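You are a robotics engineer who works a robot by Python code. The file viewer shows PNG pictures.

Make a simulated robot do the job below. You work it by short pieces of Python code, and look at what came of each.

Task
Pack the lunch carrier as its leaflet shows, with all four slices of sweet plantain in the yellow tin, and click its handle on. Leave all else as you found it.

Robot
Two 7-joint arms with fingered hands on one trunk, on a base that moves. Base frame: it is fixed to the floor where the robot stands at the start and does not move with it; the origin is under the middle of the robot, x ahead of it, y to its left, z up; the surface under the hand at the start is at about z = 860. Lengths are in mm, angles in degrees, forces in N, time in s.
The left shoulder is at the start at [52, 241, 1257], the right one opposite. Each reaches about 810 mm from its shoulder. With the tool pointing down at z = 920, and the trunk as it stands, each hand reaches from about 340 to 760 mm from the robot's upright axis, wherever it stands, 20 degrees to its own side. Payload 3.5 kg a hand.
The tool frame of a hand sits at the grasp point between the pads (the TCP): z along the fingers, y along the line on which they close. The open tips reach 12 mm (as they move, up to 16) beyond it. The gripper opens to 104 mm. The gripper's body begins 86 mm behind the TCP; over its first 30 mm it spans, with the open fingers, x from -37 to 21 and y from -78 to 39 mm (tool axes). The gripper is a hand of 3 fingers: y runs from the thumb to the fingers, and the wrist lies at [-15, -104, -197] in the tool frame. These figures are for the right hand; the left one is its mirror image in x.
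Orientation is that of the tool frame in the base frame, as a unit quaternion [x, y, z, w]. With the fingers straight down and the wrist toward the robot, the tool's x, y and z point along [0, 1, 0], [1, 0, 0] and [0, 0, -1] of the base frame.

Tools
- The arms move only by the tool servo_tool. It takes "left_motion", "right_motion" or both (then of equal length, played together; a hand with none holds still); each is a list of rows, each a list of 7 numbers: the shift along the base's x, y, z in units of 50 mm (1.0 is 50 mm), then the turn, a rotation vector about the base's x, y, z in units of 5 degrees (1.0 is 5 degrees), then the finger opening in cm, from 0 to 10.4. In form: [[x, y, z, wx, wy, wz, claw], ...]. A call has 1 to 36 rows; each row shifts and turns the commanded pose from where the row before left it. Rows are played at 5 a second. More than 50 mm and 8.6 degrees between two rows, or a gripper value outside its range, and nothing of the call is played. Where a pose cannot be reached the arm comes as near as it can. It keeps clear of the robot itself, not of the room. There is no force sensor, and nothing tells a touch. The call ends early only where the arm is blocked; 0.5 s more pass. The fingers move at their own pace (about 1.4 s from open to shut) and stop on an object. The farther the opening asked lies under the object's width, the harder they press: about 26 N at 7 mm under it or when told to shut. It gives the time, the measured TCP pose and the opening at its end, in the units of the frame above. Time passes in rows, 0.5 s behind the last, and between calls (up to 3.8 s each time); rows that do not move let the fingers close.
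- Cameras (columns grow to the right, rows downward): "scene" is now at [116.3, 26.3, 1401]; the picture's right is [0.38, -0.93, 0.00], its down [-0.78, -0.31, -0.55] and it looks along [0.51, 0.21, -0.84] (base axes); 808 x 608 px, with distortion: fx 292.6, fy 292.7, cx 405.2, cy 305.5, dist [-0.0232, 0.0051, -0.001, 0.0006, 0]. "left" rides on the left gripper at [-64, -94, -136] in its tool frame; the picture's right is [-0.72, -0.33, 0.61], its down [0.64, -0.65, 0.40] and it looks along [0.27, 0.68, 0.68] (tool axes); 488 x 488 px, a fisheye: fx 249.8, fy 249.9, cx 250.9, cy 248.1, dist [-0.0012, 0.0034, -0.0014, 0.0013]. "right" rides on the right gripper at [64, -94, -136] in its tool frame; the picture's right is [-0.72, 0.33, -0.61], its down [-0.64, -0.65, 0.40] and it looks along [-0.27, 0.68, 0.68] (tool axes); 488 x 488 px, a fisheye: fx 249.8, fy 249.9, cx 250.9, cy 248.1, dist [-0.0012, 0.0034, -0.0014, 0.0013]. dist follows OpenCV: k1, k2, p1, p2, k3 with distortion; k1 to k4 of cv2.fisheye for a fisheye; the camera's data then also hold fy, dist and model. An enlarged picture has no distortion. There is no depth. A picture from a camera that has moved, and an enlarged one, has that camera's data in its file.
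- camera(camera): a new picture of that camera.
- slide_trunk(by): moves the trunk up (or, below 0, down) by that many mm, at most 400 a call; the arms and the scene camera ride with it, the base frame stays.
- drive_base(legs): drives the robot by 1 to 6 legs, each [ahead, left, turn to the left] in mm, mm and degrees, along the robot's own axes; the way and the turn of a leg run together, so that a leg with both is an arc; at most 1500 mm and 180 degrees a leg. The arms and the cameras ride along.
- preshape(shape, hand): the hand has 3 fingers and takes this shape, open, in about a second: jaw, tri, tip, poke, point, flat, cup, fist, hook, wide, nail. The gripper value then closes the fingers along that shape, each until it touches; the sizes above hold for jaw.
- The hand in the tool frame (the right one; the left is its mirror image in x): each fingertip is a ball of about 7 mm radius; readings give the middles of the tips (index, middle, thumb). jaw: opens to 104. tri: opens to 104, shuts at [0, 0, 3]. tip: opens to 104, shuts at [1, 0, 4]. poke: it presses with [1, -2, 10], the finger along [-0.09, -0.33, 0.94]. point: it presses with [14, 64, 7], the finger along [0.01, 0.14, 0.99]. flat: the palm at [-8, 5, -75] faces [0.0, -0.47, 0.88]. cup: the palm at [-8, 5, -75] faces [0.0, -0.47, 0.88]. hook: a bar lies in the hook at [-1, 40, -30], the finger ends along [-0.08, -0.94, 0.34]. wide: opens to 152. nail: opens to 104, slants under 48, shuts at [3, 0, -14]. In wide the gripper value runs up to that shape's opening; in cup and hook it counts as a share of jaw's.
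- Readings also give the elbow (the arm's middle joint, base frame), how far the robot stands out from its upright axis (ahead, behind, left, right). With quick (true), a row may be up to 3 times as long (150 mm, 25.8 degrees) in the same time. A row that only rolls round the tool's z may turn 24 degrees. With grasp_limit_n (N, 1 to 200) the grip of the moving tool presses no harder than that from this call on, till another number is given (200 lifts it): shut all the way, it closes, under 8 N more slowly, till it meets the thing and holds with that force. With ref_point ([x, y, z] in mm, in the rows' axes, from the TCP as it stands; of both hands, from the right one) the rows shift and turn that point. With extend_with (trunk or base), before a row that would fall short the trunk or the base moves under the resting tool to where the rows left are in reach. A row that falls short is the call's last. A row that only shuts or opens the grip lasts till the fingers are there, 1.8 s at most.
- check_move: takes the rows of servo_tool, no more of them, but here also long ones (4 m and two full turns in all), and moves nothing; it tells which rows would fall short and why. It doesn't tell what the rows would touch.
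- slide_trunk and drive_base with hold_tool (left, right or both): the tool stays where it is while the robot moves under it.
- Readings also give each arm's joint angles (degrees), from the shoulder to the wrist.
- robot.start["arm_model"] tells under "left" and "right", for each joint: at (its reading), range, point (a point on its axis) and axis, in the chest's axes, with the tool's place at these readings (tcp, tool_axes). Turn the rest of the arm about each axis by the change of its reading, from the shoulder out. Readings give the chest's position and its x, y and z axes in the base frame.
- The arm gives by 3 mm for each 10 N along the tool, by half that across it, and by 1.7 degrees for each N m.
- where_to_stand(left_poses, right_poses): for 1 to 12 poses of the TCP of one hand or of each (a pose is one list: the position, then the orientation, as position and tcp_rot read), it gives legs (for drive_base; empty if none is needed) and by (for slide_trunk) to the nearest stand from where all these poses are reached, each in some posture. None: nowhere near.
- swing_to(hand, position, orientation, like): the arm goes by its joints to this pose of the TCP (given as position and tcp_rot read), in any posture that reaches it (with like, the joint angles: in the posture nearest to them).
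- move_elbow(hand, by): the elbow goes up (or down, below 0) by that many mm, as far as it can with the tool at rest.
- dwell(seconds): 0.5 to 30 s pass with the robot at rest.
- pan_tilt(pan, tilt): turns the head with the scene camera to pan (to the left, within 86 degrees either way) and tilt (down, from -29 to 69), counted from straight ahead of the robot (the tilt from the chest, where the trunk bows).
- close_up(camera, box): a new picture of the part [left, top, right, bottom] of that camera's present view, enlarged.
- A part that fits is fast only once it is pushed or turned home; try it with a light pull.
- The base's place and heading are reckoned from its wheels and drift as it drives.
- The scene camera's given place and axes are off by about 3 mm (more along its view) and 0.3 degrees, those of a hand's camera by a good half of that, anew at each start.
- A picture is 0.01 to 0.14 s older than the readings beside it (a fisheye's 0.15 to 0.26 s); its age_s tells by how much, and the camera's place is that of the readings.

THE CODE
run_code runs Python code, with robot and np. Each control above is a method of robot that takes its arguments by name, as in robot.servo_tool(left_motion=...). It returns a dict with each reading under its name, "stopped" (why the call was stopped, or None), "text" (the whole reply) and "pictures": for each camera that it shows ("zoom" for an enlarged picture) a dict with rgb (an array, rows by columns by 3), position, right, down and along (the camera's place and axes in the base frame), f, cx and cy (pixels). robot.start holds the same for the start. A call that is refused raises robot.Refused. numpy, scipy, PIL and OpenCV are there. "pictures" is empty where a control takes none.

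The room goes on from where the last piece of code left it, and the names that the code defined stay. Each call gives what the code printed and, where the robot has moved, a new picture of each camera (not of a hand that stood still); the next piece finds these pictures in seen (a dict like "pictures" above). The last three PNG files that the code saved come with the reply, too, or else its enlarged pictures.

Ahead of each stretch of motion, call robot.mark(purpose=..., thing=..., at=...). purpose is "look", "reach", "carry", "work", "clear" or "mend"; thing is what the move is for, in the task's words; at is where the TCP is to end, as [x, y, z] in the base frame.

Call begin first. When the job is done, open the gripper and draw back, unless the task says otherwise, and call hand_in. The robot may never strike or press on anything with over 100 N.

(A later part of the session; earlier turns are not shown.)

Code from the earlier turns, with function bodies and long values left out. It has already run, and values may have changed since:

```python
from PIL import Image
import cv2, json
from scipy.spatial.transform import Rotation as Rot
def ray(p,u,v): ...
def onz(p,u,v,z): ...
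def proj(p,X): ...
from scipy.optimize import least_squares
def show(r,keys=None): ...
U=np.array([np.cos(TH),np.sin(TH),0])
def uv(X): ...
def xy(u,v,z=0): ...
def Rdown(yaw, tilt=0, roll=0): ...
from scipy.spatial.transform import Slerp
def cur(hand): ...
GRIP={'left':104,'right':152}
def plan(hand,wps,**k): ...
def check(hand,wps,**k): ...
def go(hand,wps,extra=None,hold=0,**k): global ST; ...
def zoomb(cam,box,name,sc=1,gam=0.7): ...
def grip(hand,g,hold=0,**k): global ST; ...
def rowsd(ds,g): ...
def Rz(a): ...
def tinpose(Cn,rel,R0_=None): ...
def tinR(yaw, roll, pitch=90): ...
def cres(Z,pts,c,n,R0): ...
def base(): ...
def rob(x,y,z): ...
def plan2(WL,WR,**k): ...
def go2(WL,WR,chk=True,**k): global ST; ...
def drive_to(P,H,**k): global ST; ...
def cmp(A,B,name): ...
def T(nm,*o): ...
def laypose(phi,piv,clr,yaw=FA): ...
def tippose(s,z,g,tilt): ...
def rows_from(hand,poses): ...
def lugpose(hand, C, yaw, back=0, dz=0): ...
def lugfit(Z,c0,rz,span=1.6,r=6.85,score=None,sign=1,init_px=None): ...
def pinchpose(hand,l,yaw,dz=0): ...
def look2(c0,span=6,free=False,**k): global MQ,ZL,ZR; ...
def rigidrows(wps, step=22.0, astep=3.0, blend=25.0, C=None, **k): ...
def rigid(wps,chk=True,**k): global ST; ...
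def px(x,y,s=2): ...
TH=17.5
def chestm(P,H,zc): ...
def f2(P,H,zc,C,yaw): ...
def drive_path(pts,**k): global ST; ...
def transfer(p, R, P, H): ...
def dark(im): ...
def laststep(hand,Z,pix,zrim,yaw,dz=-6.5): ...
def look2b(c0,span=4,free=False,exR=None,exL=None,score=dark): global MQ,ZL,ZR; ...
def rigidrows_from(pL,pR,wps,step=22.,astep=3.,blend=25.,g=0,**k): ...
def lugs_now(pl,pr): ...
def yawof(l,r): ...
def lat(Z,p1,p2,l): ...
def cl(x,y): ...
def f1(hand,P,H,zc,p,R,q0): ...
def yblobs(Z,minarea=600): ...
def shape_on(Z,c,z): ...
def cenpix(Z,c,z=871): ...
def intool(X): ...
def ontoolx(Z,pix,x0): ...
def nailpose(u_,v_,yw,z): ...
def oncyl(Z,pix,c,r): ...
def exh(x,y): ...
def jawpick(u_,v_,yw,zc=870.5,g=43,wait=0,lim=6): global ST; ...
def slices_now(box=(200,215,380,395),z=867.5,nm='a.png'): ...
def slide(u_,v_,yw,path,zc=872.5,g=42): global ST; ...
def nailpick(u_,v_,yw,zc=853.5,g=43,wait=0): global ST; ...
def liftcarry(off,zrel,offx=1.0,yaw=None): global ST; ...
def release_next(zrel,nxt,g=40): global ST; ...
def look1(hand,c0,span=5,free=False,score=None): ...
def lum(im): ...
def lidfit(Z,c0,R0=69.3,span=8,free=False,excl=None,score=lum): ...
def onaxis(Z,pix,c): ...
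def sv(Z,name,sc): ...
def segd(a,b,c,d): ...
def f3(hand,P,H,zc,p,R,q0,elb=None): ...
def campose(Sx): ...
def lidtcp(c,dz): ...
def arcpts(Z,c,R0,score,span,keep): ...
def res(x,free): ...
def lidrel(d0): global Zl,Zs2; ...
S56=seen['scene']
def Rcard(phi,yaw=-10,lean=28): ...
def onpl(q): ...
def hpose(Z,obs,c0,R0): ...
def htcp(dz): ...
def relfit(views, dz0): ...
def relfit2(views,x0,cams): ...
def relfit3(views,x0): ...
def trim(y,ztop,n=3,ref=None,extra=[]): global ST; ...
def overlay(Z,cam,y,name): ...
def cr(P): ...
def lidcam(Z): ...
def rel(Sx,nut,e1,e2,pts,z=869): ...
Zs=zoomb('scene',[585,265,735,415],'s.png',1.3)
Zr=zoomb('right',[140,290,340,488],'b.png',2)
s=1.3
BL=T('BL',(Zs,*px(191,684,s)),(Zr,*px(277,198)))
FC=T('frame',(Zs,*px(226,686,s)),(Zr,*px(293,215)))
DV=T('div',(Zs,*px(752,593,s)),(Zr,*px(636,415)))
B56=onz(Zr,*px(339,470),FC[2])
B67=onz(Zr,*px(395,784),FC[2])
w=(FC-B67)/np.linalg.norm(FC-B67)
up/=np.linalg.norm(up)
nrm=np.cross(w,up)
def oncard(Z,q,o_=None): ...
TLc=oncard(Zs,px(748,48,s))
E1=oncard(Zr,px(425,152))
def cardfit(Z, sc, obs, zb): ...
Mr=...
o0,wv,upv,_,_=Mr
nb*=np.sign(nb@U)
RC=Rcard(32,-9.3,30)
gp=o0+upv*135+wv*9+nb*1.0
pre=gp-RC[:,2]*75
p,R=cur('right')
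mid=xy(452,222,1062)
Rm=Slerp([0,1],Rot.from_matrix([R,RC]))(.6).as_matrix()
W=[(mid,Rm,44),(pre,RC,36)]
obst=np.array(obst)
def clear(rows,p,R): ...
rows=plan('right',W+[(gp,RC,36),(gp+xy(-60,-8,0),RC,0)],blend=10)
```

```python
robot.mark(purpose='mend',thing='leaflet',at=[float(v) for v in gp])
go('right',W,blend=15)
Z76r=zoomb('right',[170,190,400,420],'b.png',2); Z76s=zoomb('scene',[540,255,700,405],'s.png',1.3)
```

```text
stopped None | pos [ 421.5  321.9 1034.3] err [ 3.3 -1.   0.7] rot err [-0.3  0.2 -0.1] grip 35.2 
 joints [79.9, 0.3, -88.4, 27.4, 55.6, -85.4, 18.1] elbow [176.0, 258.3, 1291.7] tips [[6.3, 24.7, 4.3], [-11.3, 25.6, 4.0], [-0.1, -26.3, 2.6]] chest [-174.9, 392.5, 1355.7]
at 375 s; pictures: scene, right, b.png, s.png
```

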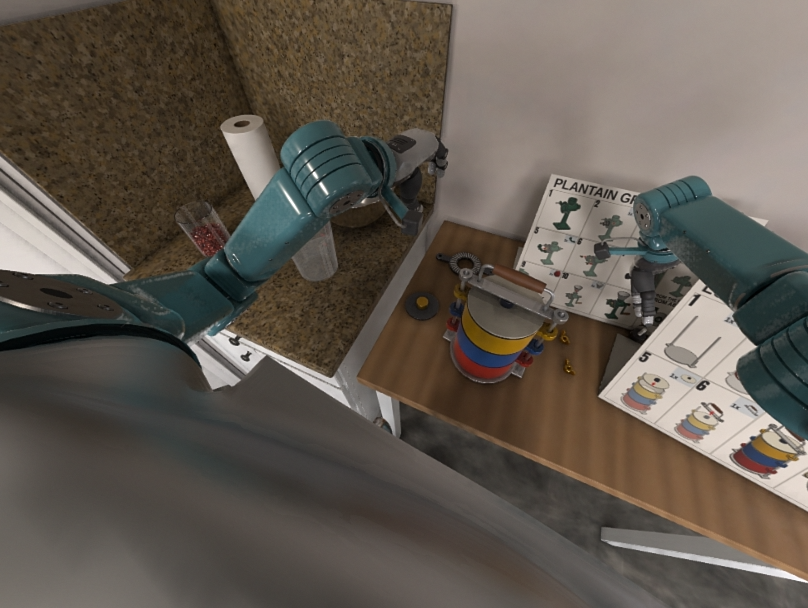

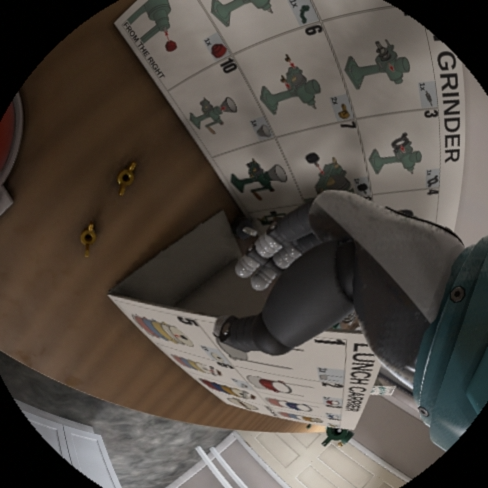

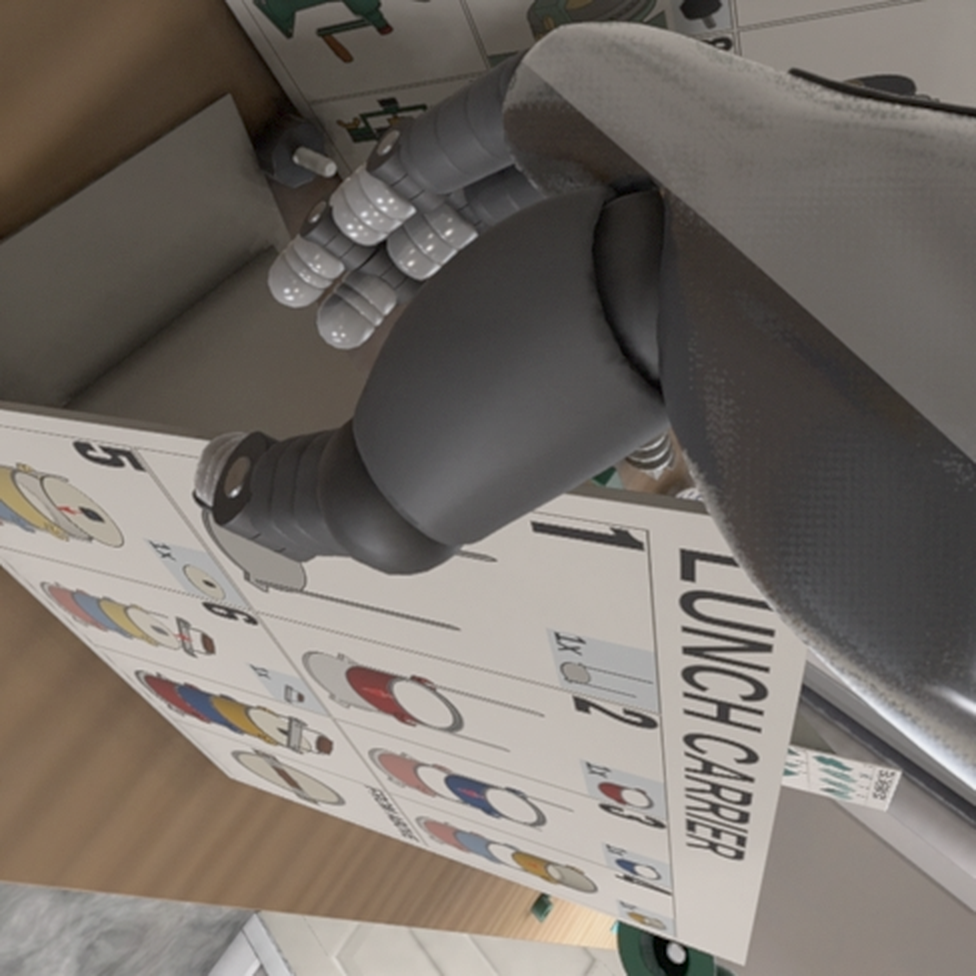

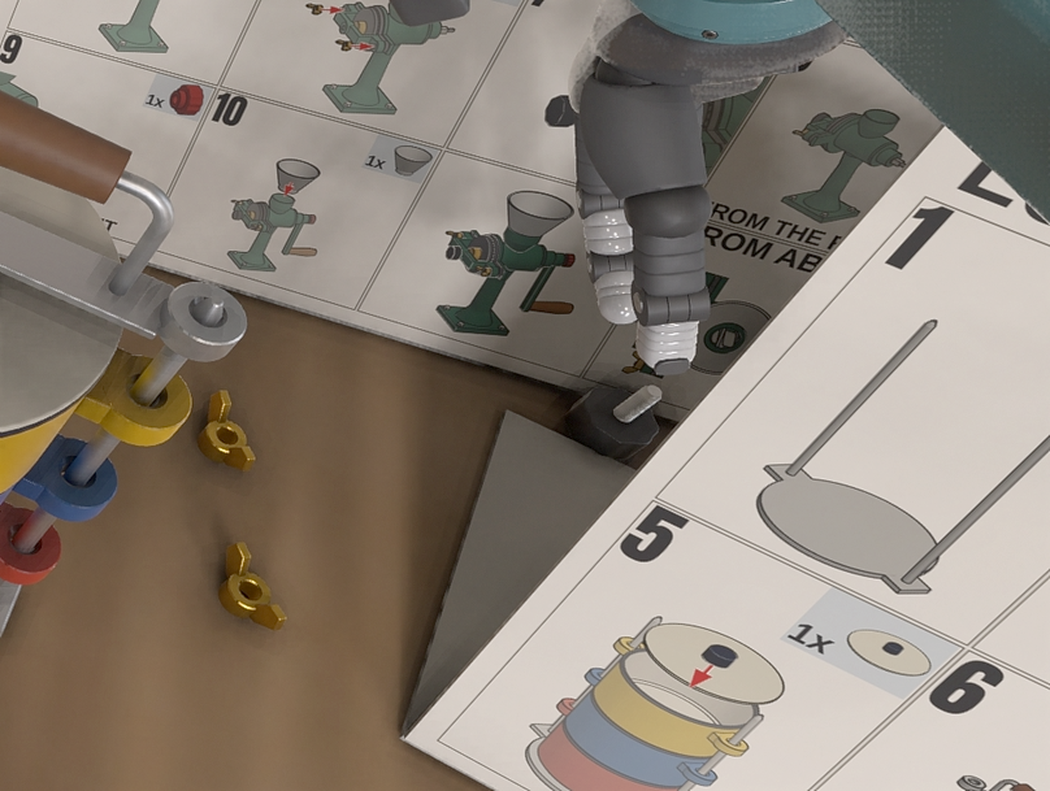

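```python
p,R=cur('right')
A=T('div-left',(Z76r,*px(143,451)),(Z76s,*px(654,500,1.3))); print('card coords',(A-o0)@wv,(A-o0)@upv,(A-o0)@nb)
B=T('divx',(Z76r,*px(257,611)),(Zr,*px(636,415))); print('card coords',(B-o0)@wv,(B-o0)@upv,(B-o0)@nb)
for q in ((10,410),(190,453),(600,500),(700,515)):
    o,d=ray(Z76r,*px(*q)); X=o+d*((o0-o)@nb)/(d@nb); print(((X-o0)@wv).round(1),((X-o0)@upv).round(1))
for q in ((10,403),(190,441),(600,486)):
    o,d=ray(Z76r,*px(*q)); X=o+d*((o0-o)@wv)/(d@wv); print('back',((X-o0)@nb).round(1),((X-o0)@upv).round(1))
o,d=ray(Z76r,*px(265,247)); X=o+d*(864-o[2])/d[2]; print('gusset',(X-o0)@wv)
```

```text
div-left [394.1 278.  988.6] table [459.4 146.6 988.6] [1.4, 1.4]
card coords 10.324482783160253 144.45079789956083 -2.7789588462060606
divx [407.2 180.2 986.1] table [442.5  49.4 986.1] [0.0, 0.0]
card coords 108.99156394723991 141.8209516100935 -2.3064452723682782
3.3 95.0
11.5 156.7
3.6 263.3
3.5 282.1
back 0.4 97.0
back -3.0 163.5
back 1.1 263.5
gusset 79.05333974798536
at 375 s; pictures: none, as the robot has not moved
```

```python
gp=o0+upv*132+wv*11+nb*(-0.5)
go('right',[(gp,RC,26)],step=25)
grip('right',0,grasp_limit_n=200)
Z77r=zoomb('right',[90,170,400,480],'b.png',2); Z77s=zoomb('scene',[540,265,700,415],'s.png',1.3)
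```

```text
stopped None | pos [389.1 275.1 978.9] err [-0.9 -1.6  2.2] rot err [ 0.1 -0.3 -0.2] grip 28.1 
 joints [74.1, 16.4, -91.6, 54.1, 53.7, -85.3, 31.1] elbow [185.6, 171.5, 1262.4] tips [[6.4, 20.1, 4.4], [-11.7, 20.0, 3.5], [1.1, -20.3, 3.2]] chest [-174.9, 392.3, 1355.8]
stopped None t 378.3 pos [389.4, 275.8, 977.1] grip 1.3 tips [[6.5, 6.0, 2.5], [-11.6, 5.9, 2.7], [-0.1, -4.9, 2.8]]
at 378 s; pictures: scene, right, b.png, s.png
```

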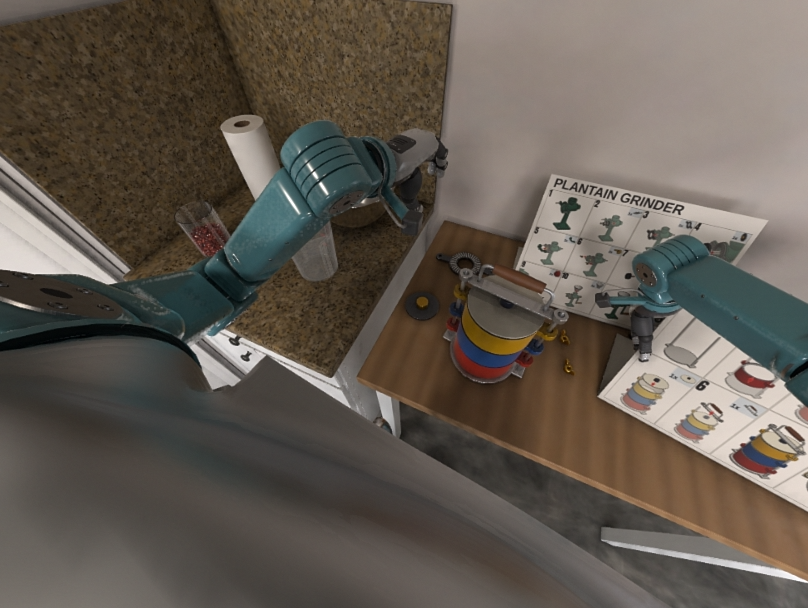

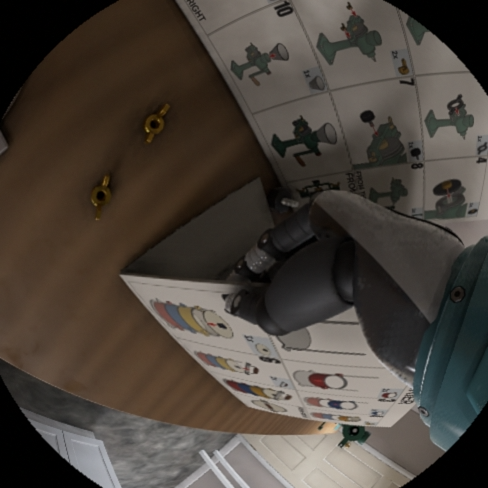

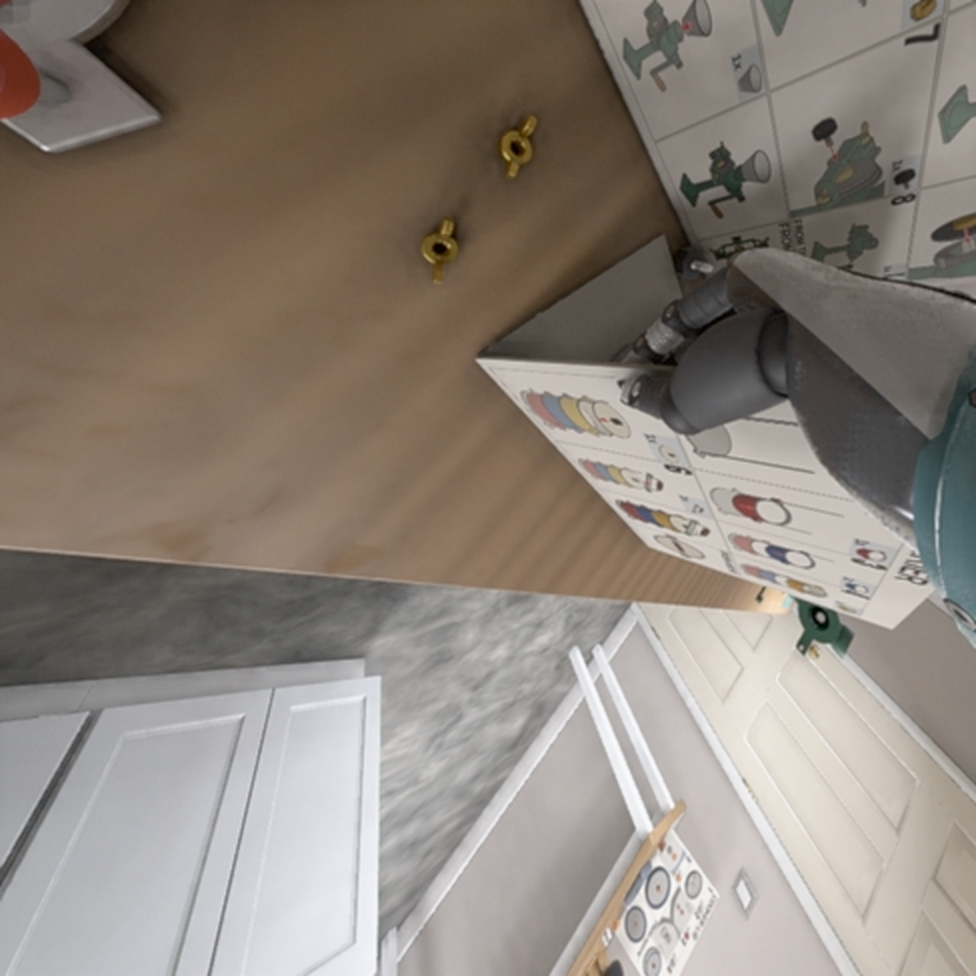

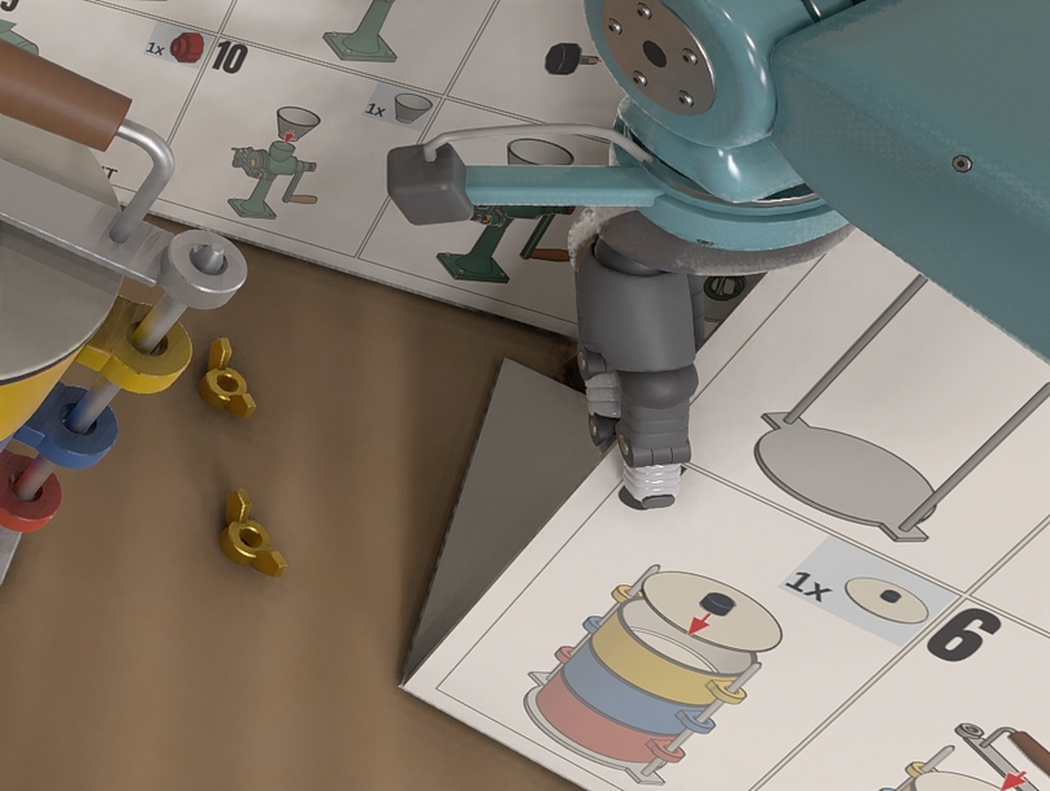

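```python
robot.mark(purpose='mend',thing='leaflet',at=[float(v) for v in gp+xy(-62,-3,0)])
ST=robot.servo_tool(right_motion=rowsd([xy(-4,0,0.3),xy(-8,-.5,0.3),xy(-9,-.5,0),xy(-7,-.5,0)],0)); show(ST,['right_pos','right_grip','right_tcp'])
Z78r=zoomb('right',[90,170,400,480],'b.png',2); Z78s=zoomb('scene',[540,265,700,415],'s.png',1.3)
```

```text
stopped None
right_position [363.3, 265.8, 977.2]
right_tcp_rot [0.555, 0.749, -0.36, 0.041]
right_grip_width 1.1
at 380 s; pictures: scene, right, b.png, s.png
```

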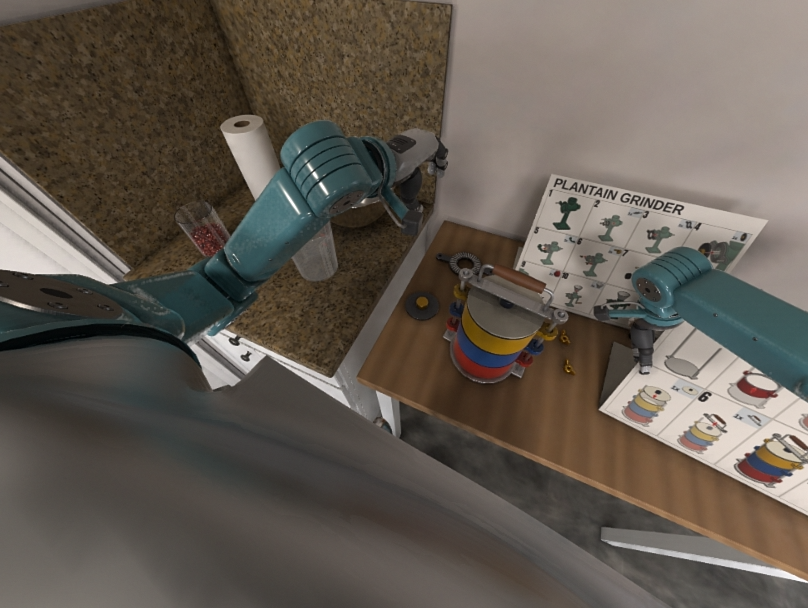

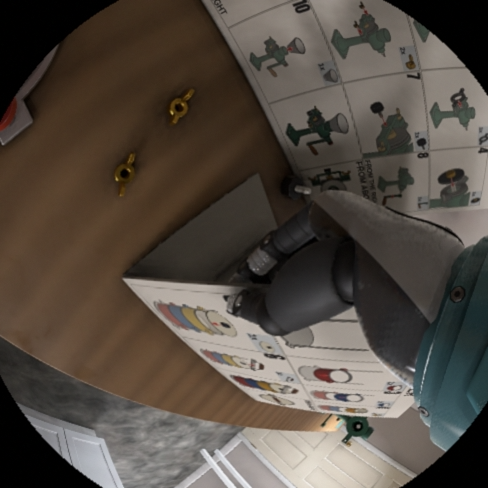

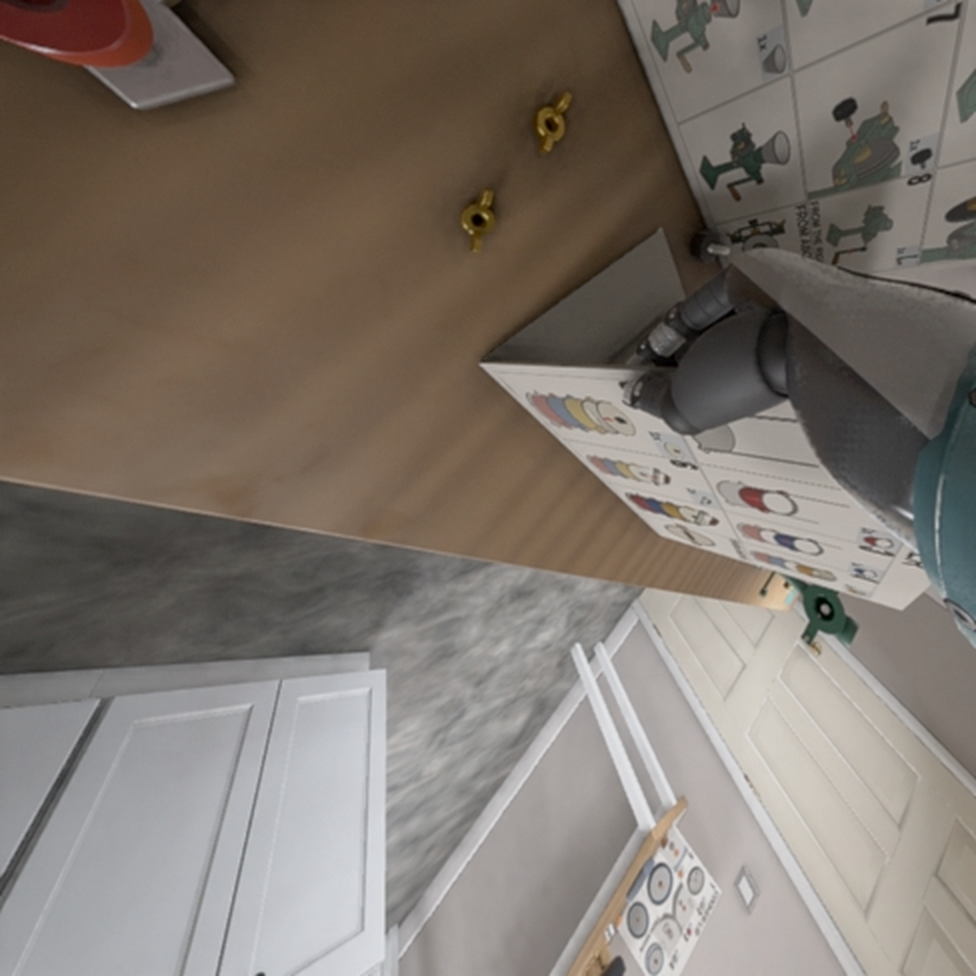

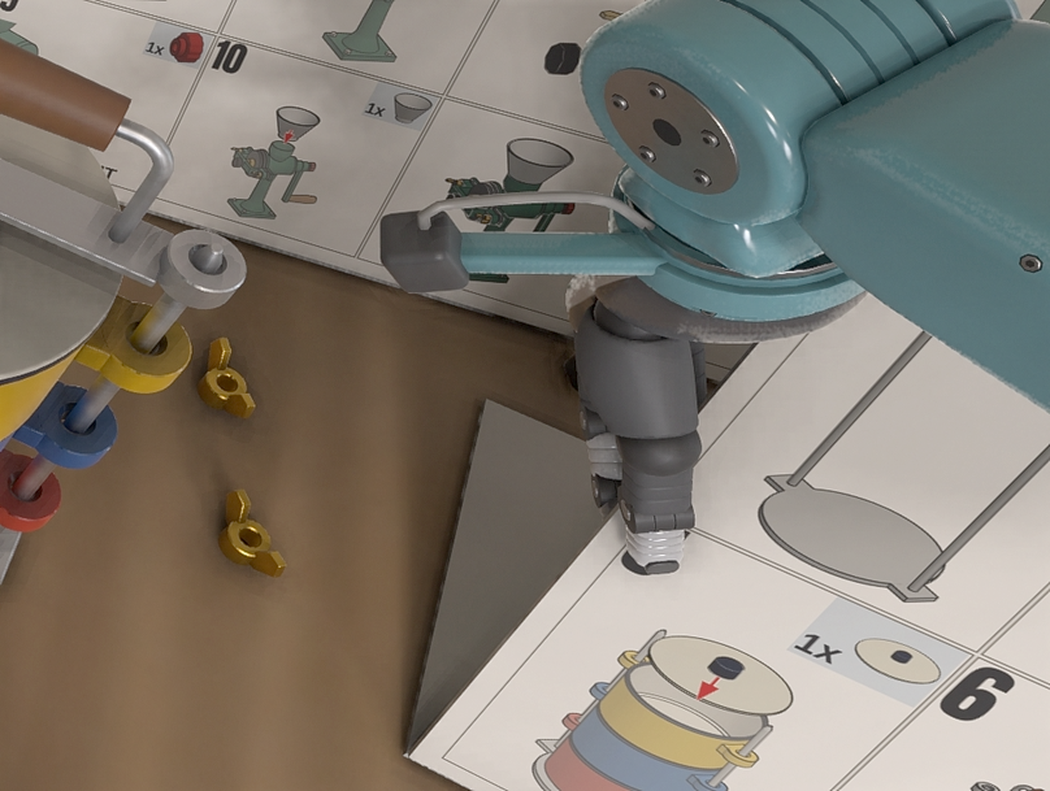

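```python
def corners(Z,a,b_):
    A=onz(Z,*px(*a),862); B=onz(Z,*px(*b_),862); B=A+(B-A)/np.linalg.norm(B-A)*423
    print('BL',uv(A),'BR',uv(B),'yaw',round(yawof(A,B)-TH,1)); return A,B
A0,B0=corners(Z77r,(477,360),(647,546)); A1,B1=corners(Z78r,(482,363),(658,534))
print('target BL',uv(A0)+[-66,-5,0],'BR',uv(B0)+[-23.5,-13,0])
```

```text
BL [391.4 168.5 862. ] BR [ 323.2 -249.   862. ] yaw -9.3
BL [363.2 163.3 862. ] BR [ 318.2 -257.3  862. ] yaw -6.1
target BL [325.4 163.5 862. ] BR [ 299.7 -262.   862. ]
at 380 s; pictures: none, as the robot has not moved
```

```python
ST=robot.servo_tool(right_motion=rowsd([xy(-6,0.3,0),xy(-11,.7,0),xy(-11,.7,-.3),xy(-7,.3,-.3),xy(-3,0,0)],0)); show(ST,['right_pos','right_grip','right_tcp'])
Z79r=zoomb('right',[90,170,400,480],'b.png',2)
```

```text
stopped None
right_position [325.2, 258.9, 976.1]
right_tcp_rot [0.554, 0.749, -0.36, 0.041]
right_grip_width 0.9
at 381 s; pictures: scene, right, b.png
```

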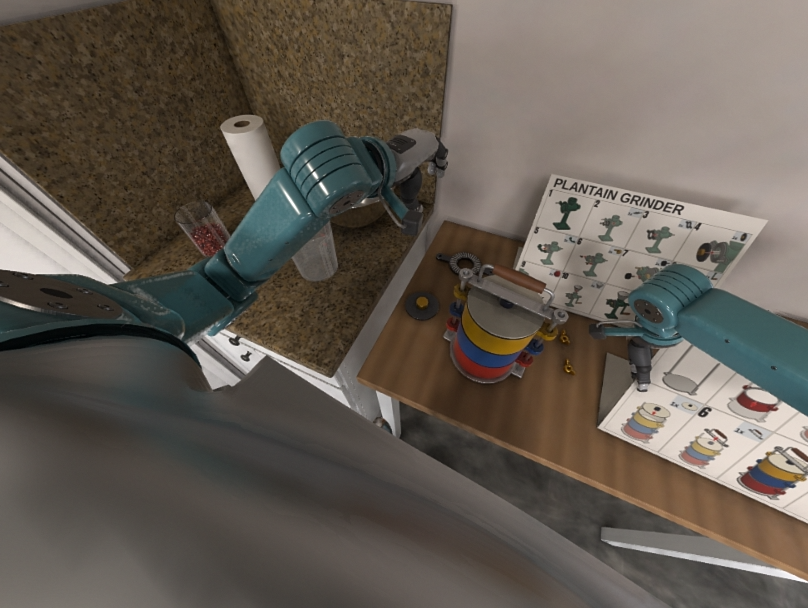

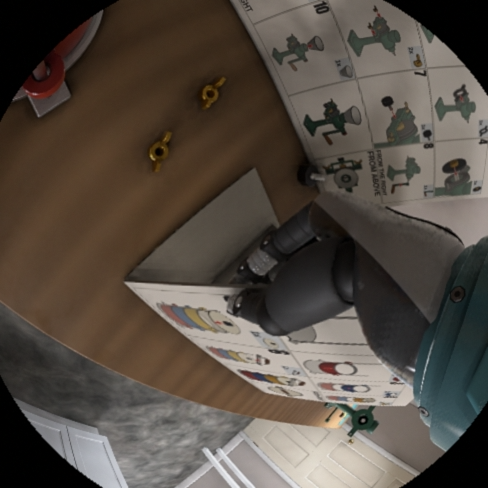

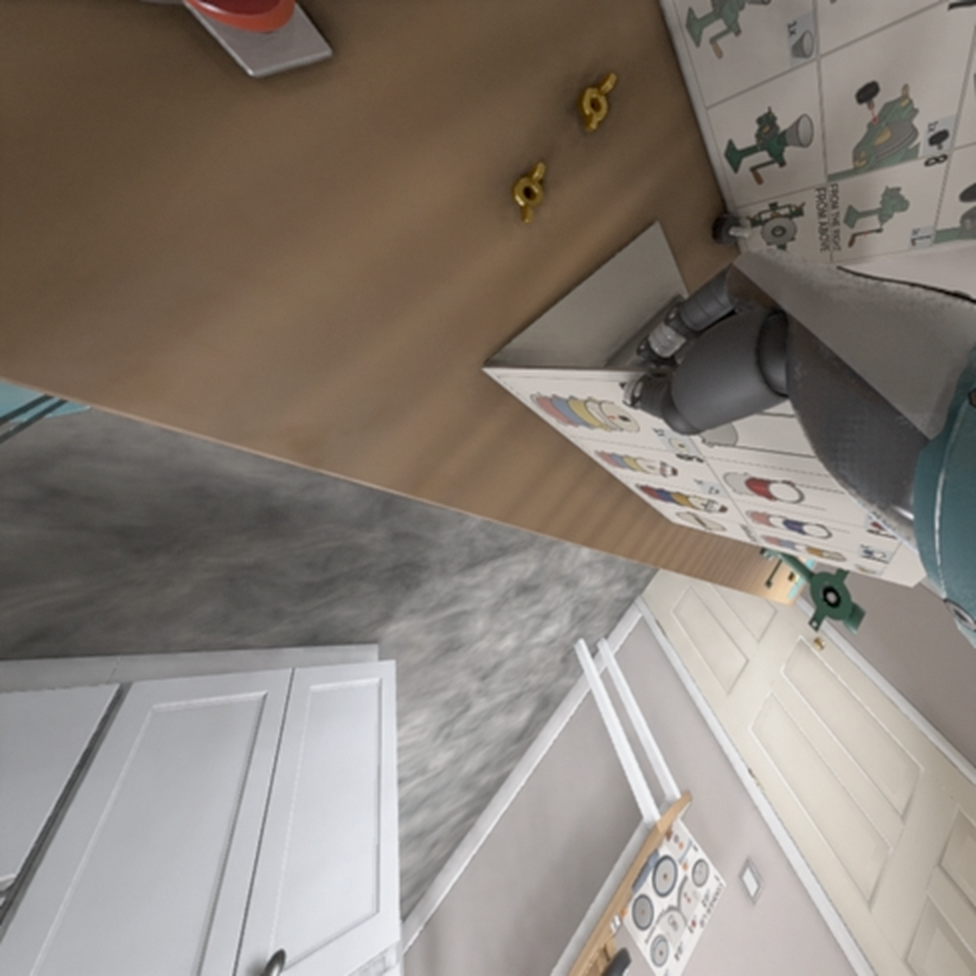

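```python
A2,B2=corners(Z79r,(485,368),(673,522))
yw=yawof(A2,B2); Q=Rz(yw); o0=A2; wv=Q@np.array([0,-1.,0]); upv=Q@np.array([.5,0,.866]); nb=Q@np.array([.866,0,-.5])
p,R=cur('right')
W=[(p+55*upv-10*wv,R,40),(p+125*upv-42*wv,R,44),(xy(425,225,1185),Slerp([0,1],Rot.from_matrix([R,Rdown(TH+15)]))(.55).as_matrix(),60),(xy(400,200,1215),Rdown(TH+15,5),60)]
GRIP['right']=36
rows=plan('right',W,blend=20,step=32); clear(rows,p,R); c=check('right',W,blend=20,step=32); GRIP['right']=0
```

```text
BL [322.7 160.9 862. ] BR [ 306.6 -261.8  862. ] yaw -2.2
[396.0, 152.0, 990.0] box [372.0, 291.0, 1116.0] 15 wrist 73 (inside,behind) [(6, 26), (21, 24), (5, -26), (0, 48), (-5, 1), (-4, 1), (-20, -58)]
[411.0, 157.0, 1015.0] box [387.0, 296.0, 1141.0] 24 wrist 85 (inside,behind) [(0, 27), (15, 25), (-1, -27), (-6, 49), (-11, 1), (-10, 1), (-26, -58)]
[425.0, 166.0, 1039.0] box [401.0, 305.0, 1165.0] 33 wrist 97 (inside,behind) [(-9, 28), (5, 26), (-11, -28), (-16, 50), (-20, 1), (-19, 1), (-35, -58)]
[439.0, 178.0, 1063.0] box [415.0, 317.0, 1188.0] 43 wrist 112 (inside,behind) [(-22, 28), (-7, 27), (-23, -28), (-28, 51), (-32, 1), (-32, 1), (-48, -58)]
[448.0, 189.0, 1086.0] box [423.0, 327.0, 1213.0] 59 wrist 129 (inside,behind) [(-33, 25), (-18, 24), (-35, -33), (-39, 47), (-44, -4), (-43, -4), (-58, -63)]
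[445.0, 198.0, 1110.0] box [407.0, 325.0, 1245.0] 83 wrist 150 (inside,behind) [(-45, 12), (-29, 11), (-42, -50), (-49, 31), (-49, -24), (-47, -26), (-57, -86)]
[438.0, 207.0, 1135.0] box [388.0, 322.0, 1276.0] 110 wrist 174 (inside,behind) [(-55, -4), (-40, -5), (-49, -70), (-59, 11), (-53, -48), (-50, -50), (-56, -112)]
[432.0, 216.0, 1159.0] box [368.0, 318.0, 1305.0] 139 wrist 199 (inside,behind) [(-67, -21), (-50, -21), (-55, -90), (-68, -9), (-56, -71), (-52, -74), (-53, -136)]
[425.0, 222.0, 1181.0] box [349.0, 311.0, 1329.0] 166 wrist 223 (inside,behind) [(-75, -37), (-59, -35), (-59, -107), (-74, -28), (-57, -92), (-52, -95), (-49, -158)]
[419.0, 219.0, 1192.0] box [329.0, 295.0, 1340.0] 185 wrist 240 (inside,behind) [(-74, -48), (-58, -47), (-54, -117), (-71, -44), (-49, -107), (-43, -112), (-36, -174)]
[413.0, 213.0, 1199.0] box [310.0, 276.0, 1345.0] 201 wrist 255 (inside,behind) [(-69, -59), (-53, -56), (-47, -124), (-64, -58), (-38, -121), (-31, -126), (-19, -188)]
[407.0, 207.0, 1207.0] box [292.0, 257.0, 1348.0] 217 wrist 270 (inside,behind) [(-64, -69), (-48, -66), (-39, -131), (-57, -72), (-26, -133), (-18, -139), (-3, -199)]
[402.0, 202.0, 1212.0] box [278.0, 242.0, 1349.0] 229 wrist 282 (inside,behind) [(-61, -77), (-44, -73), (-34, -136), (-51, -83), (-17, -142), (-9, -148), (8, -207)]
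[400.0, 200.0, 1215.0] box [272.0, 235.0, 1350.0] 235 wrist 287 (inside,behind) [(-59, -81), (-43, -77), (-31, -139), (-48, -88), (-13, -146), (-4, -153), (14, -211)]
14 rows: every row is in reach
right fingertips at the last pose, as now bent (base frame): [[322.0, 317.0, 1213.0], [333.0, 303.0, 1213.0], [316.0, 306.0, 1213.0]]
at 381 s; pictures: scene
```

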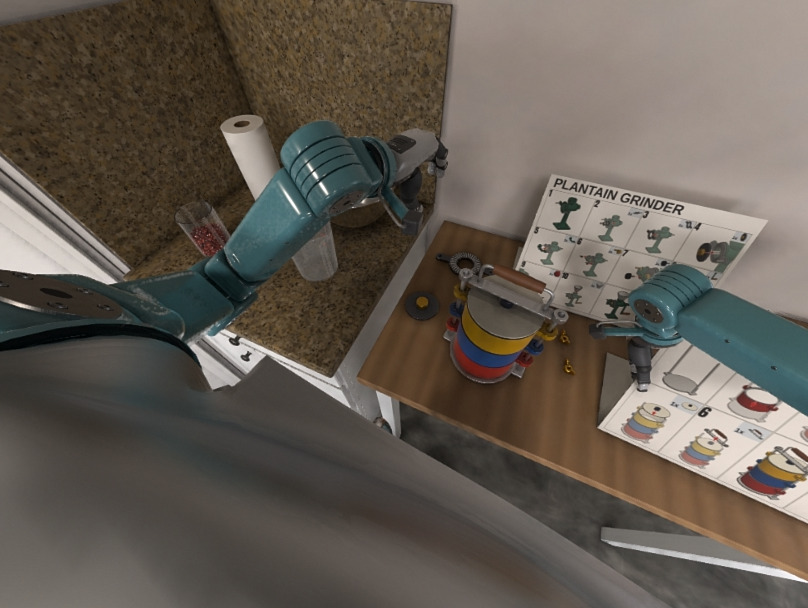

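```python
robot.mark(purpose='clear',thing='leaflet',at=[float(v) for v in W[-1][0]])
grip('right',36)
go('right',W,blend=20,step=32)
S80=robot.camera(camera='scene')['pictures']['scene']
Z80=zoomb('scene',[435,250,585,390],'s.png',1.3)
```

```text
stopped None t 382.9 pos [325.4, 258.7, 976.6] grip 36.8 tips [[6.0, 24.9, 4.4], [-10.9, 25.0, 2.9], [-0.1, -24.8, 1.2]]
stopped None | pos [ 321.2  311.5 1215.2] err [-0.1  0.5  0.2] rot err [ 0.2 -0.1  0.2] grip 57.9 
 joints [80.0, 55.6, -65.2, 120.3, 62.7, -75.1, 43.6] elbow [139.0, -21.9, 1324.8] tips [[6.8, 36.6, 3.5], [-10.8, 37.3, 4.1], [0.9, -37.6, 2.3]] chest [-175.0, 393.9, 1354.3]
at 387 s; pictures: scene, right, s.png
```

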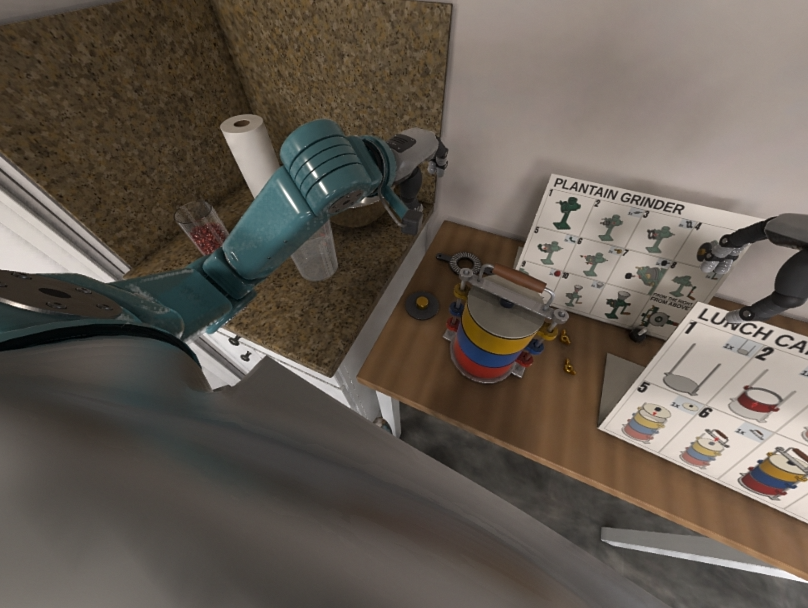

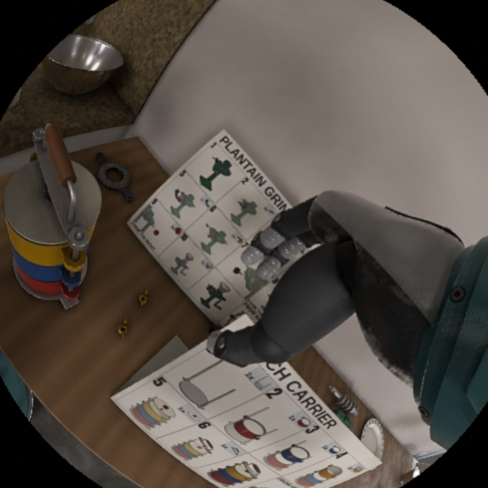

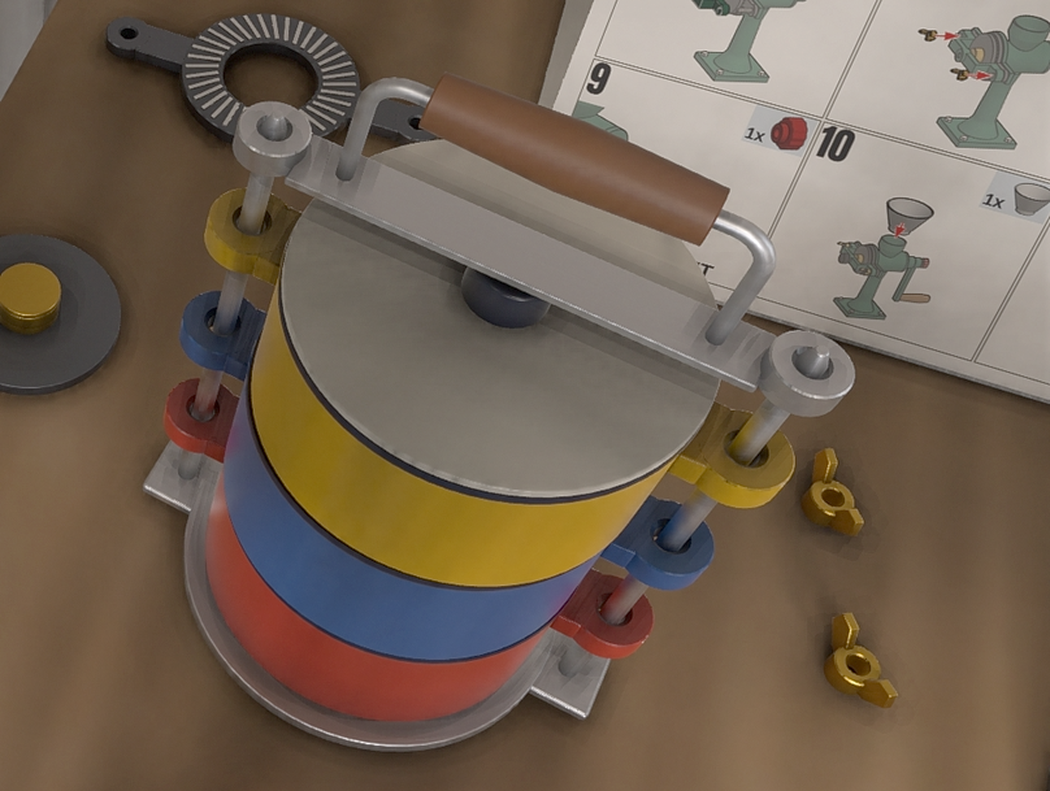

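```python
S0_=robot.start['pictures']['scene']
for nm,a,b_,z in (('plantain TL',(355,171),(675,272),1139),('plantain TR',(684,176),(968,277),1139),('ring',(337,370),(594,437),877)):
    print(nm,uv(onz(S0_,*px(*a,1.6),z)),uv(onz(S56,*px(*b_,1.6),z)))
Zk=zoomb('scene',[610,305,680,360],'s.png',1.3)
print('knob now',uv(onz(S80,637,335,880)))
names=[k for k,v in globals().items() if isinstance(v,dict) and 'rgb' in v and 'position' in v]
out=[]
K=xy(600,105,870)
for k in names:
    Z=globals()[k]
    try:
        if (K-Z['position'])@Z['along']<=0: continue
        q=proj(Z,K)[0]
        if 0<q[0]<Z['rgb'].shape[1] and 0<q[1]<Z['rgb'].shape[0]: out.append((k,q.round(0).tolist(),uv(Z['position']).round(0).tolist()))
    except Exception as e: pass
print(out[:40])
```

```text
plantain TL [ 728.5  403.2 1139. ] [ 724.2  427.1 1139. ]
plantain TR [ 741.6   -2.9 1139. ] [ 747.3   14.8 1139. ]
ring [650.  540.5 877. ] [637.  554.4 877. ]
knob now [587.9  97.3 880. ]
[('S1', [149.0, 404.0], [101.0, -72.0, 1410.0]), ('S0', [374.0, 257.0], [119.0, -10.0, 1401.0]), ('L0', [293.0, 365.0], [457.0, -17.0, 1213.0]), ('S2', [511.0, 272.0], [-2.0, 503.0, 1758.0]), ('L2', [340.0, 366.0], [457.0, -17.0, 1433.0]), ('S3', [456.0, 310.0], [74.0, 41.0, 1622.0]), ('R3', [213.0, 415.0], [304.0, 256.0, 1431.0]), ('R4', [27.0, 211.0], [565.0, -120.0, 1226.0]), ('S4', [456.0, 310.0], [74.0, 41.0, 1621.0]), ('R6', [33.0, 130.0], [576.0, -94.0, 1064.0]), ('S6', [455.0, 310.0], [74.0, 41.0, 1622.0]), ('Zs', [282.0, 270.0], [30.0, 458.0, 1501.0]), ('R16', [381.0, 62.0], [331.0, 289.0, 1380.0]), ('S16', [448.0, 336.0], [72.0, 37.0, 1789.0]), ('Z16b', [162.0, 254.0], [331.0, 289.0, 1380.0]), ('Z16c', [484.0, 175.0], [72.0, 37.0, 1789.0]), ('R17', [203.0, 132.0], [363.0, -4.0, 1400.0]), ('S18', [355.0, 270.0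], [-38.0, -72.0, 1783.0]), ('L18', [304.0, 265.0], [187.0, -65.0, 1506.0]), ('R18', [149.0, 244.0], [117.0, -343.0, 1520.0]), ('Z19r', [381.0, 119.0], [116.0, -341.0, 1265.0]), ('Z20r', [381.0, 119.0], [116.0, -342.0, 1265.0]), ('Z21r', [412.0, 130.0], [119.0, -340.0, 1264.0]), ('S22', [536.0, 231.0], [10.0, 501.0, 1527.0]), ('L22', [421.0, 60.0], [218.0, 450.0, 1136.0]), ('R22', [335.0, 256.0], [152.0, 234.0, 1264.0]), ('Z22s', [806.0, 176.0], [10.0, 501.0, 1527.0]), ('Z22l', [304.0, 164.0], [218.0, 450.0, 1136.0]), ('S', [393.0, 262.0], [26.0, -70.0, 1500.0]), ('Sx', [551.0, 309.0], [40.0, 222.0, 1496.0]), ('S40', [551.0, 309.0], [40.0, 222.0, 1496.0]), ('R40', [220.0, 298.0], [307.0, 145.0, 1374.0]), ('S50', [280.0, 231.0], [81.0, -495.0, 1466.0]), ('S52', [601.0, 284.0], [-22.0, 529.0, 1500.0]), ('R52', [209.0, 234.0], [230.0, 246.0, 1314.0]), ('S53', [393.0, 262.0], [26.0, -68.0, 1500.0]), ('R53', [5.0, 121.0], [284.0, -348.0, 1312.0]), ('L53', [335.0, 406.0], [341.0, -47.0, 1282.0]), ('Zlf', [206.0, 26.0], [26.0, -68.0, 1500.0]), ('S54', [393.0, 262.0], [26.0, -70.0, 1502.0])]
at 387 s; pictures: s.png
```

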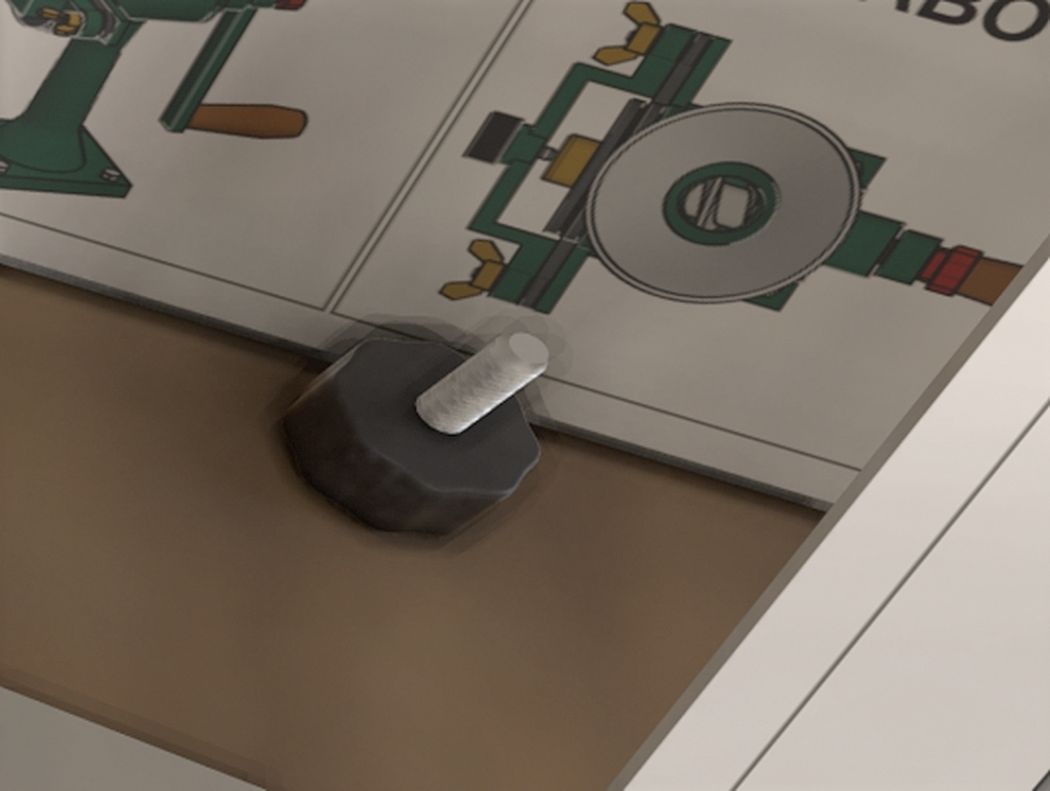

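```python
K0=xy(570,100,872); tiles=[]
for k in ('L0','S1','L2','S2','R3','R4','R6','Z16b'):
    Z=globals()[k]; q=proj(Z,K0)[0]; h=45 if k!='Z16b' else 120
    im=np.clip(255*(Z['rgb']/255.)**.6,0,255).astype('uint8'); im=cv2.copyMakeBorder(im,h,h,h,h,cv2.BORDER_CONSTANT)
    x,y_=int(round(q[0])),int(round(q[1])); t=cv2.resize(im[y_:y_+2*h,x:x+2*h],(360,360),interpolation=cv2.INTER_CUBIC); cv2.putText(t,k,(5,20),0,.7,(0,255,0),2); tiles.append(t)
Image.fromarray(np.vstack([np.hstack(tiles[:4]),np.hstack(tiles[4:])])).save('a.png')
print('knob top centre now',uv(onz(Zk,*px(440,415,1.3),869+16)))
```

```text
knob top centre now [589.  95. 885.]
at 387 s; pictures: a.png
```

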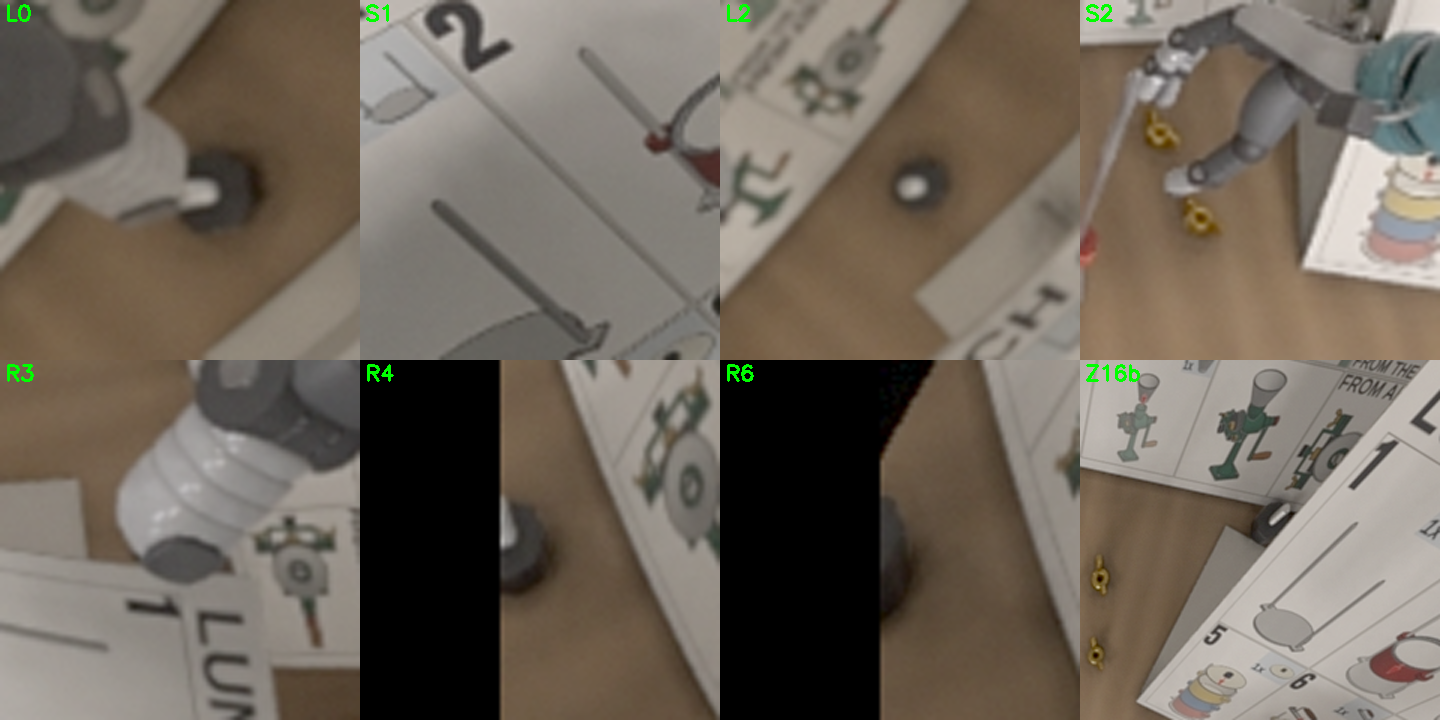

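Request:
hand_in()

```text
Handed in.
```

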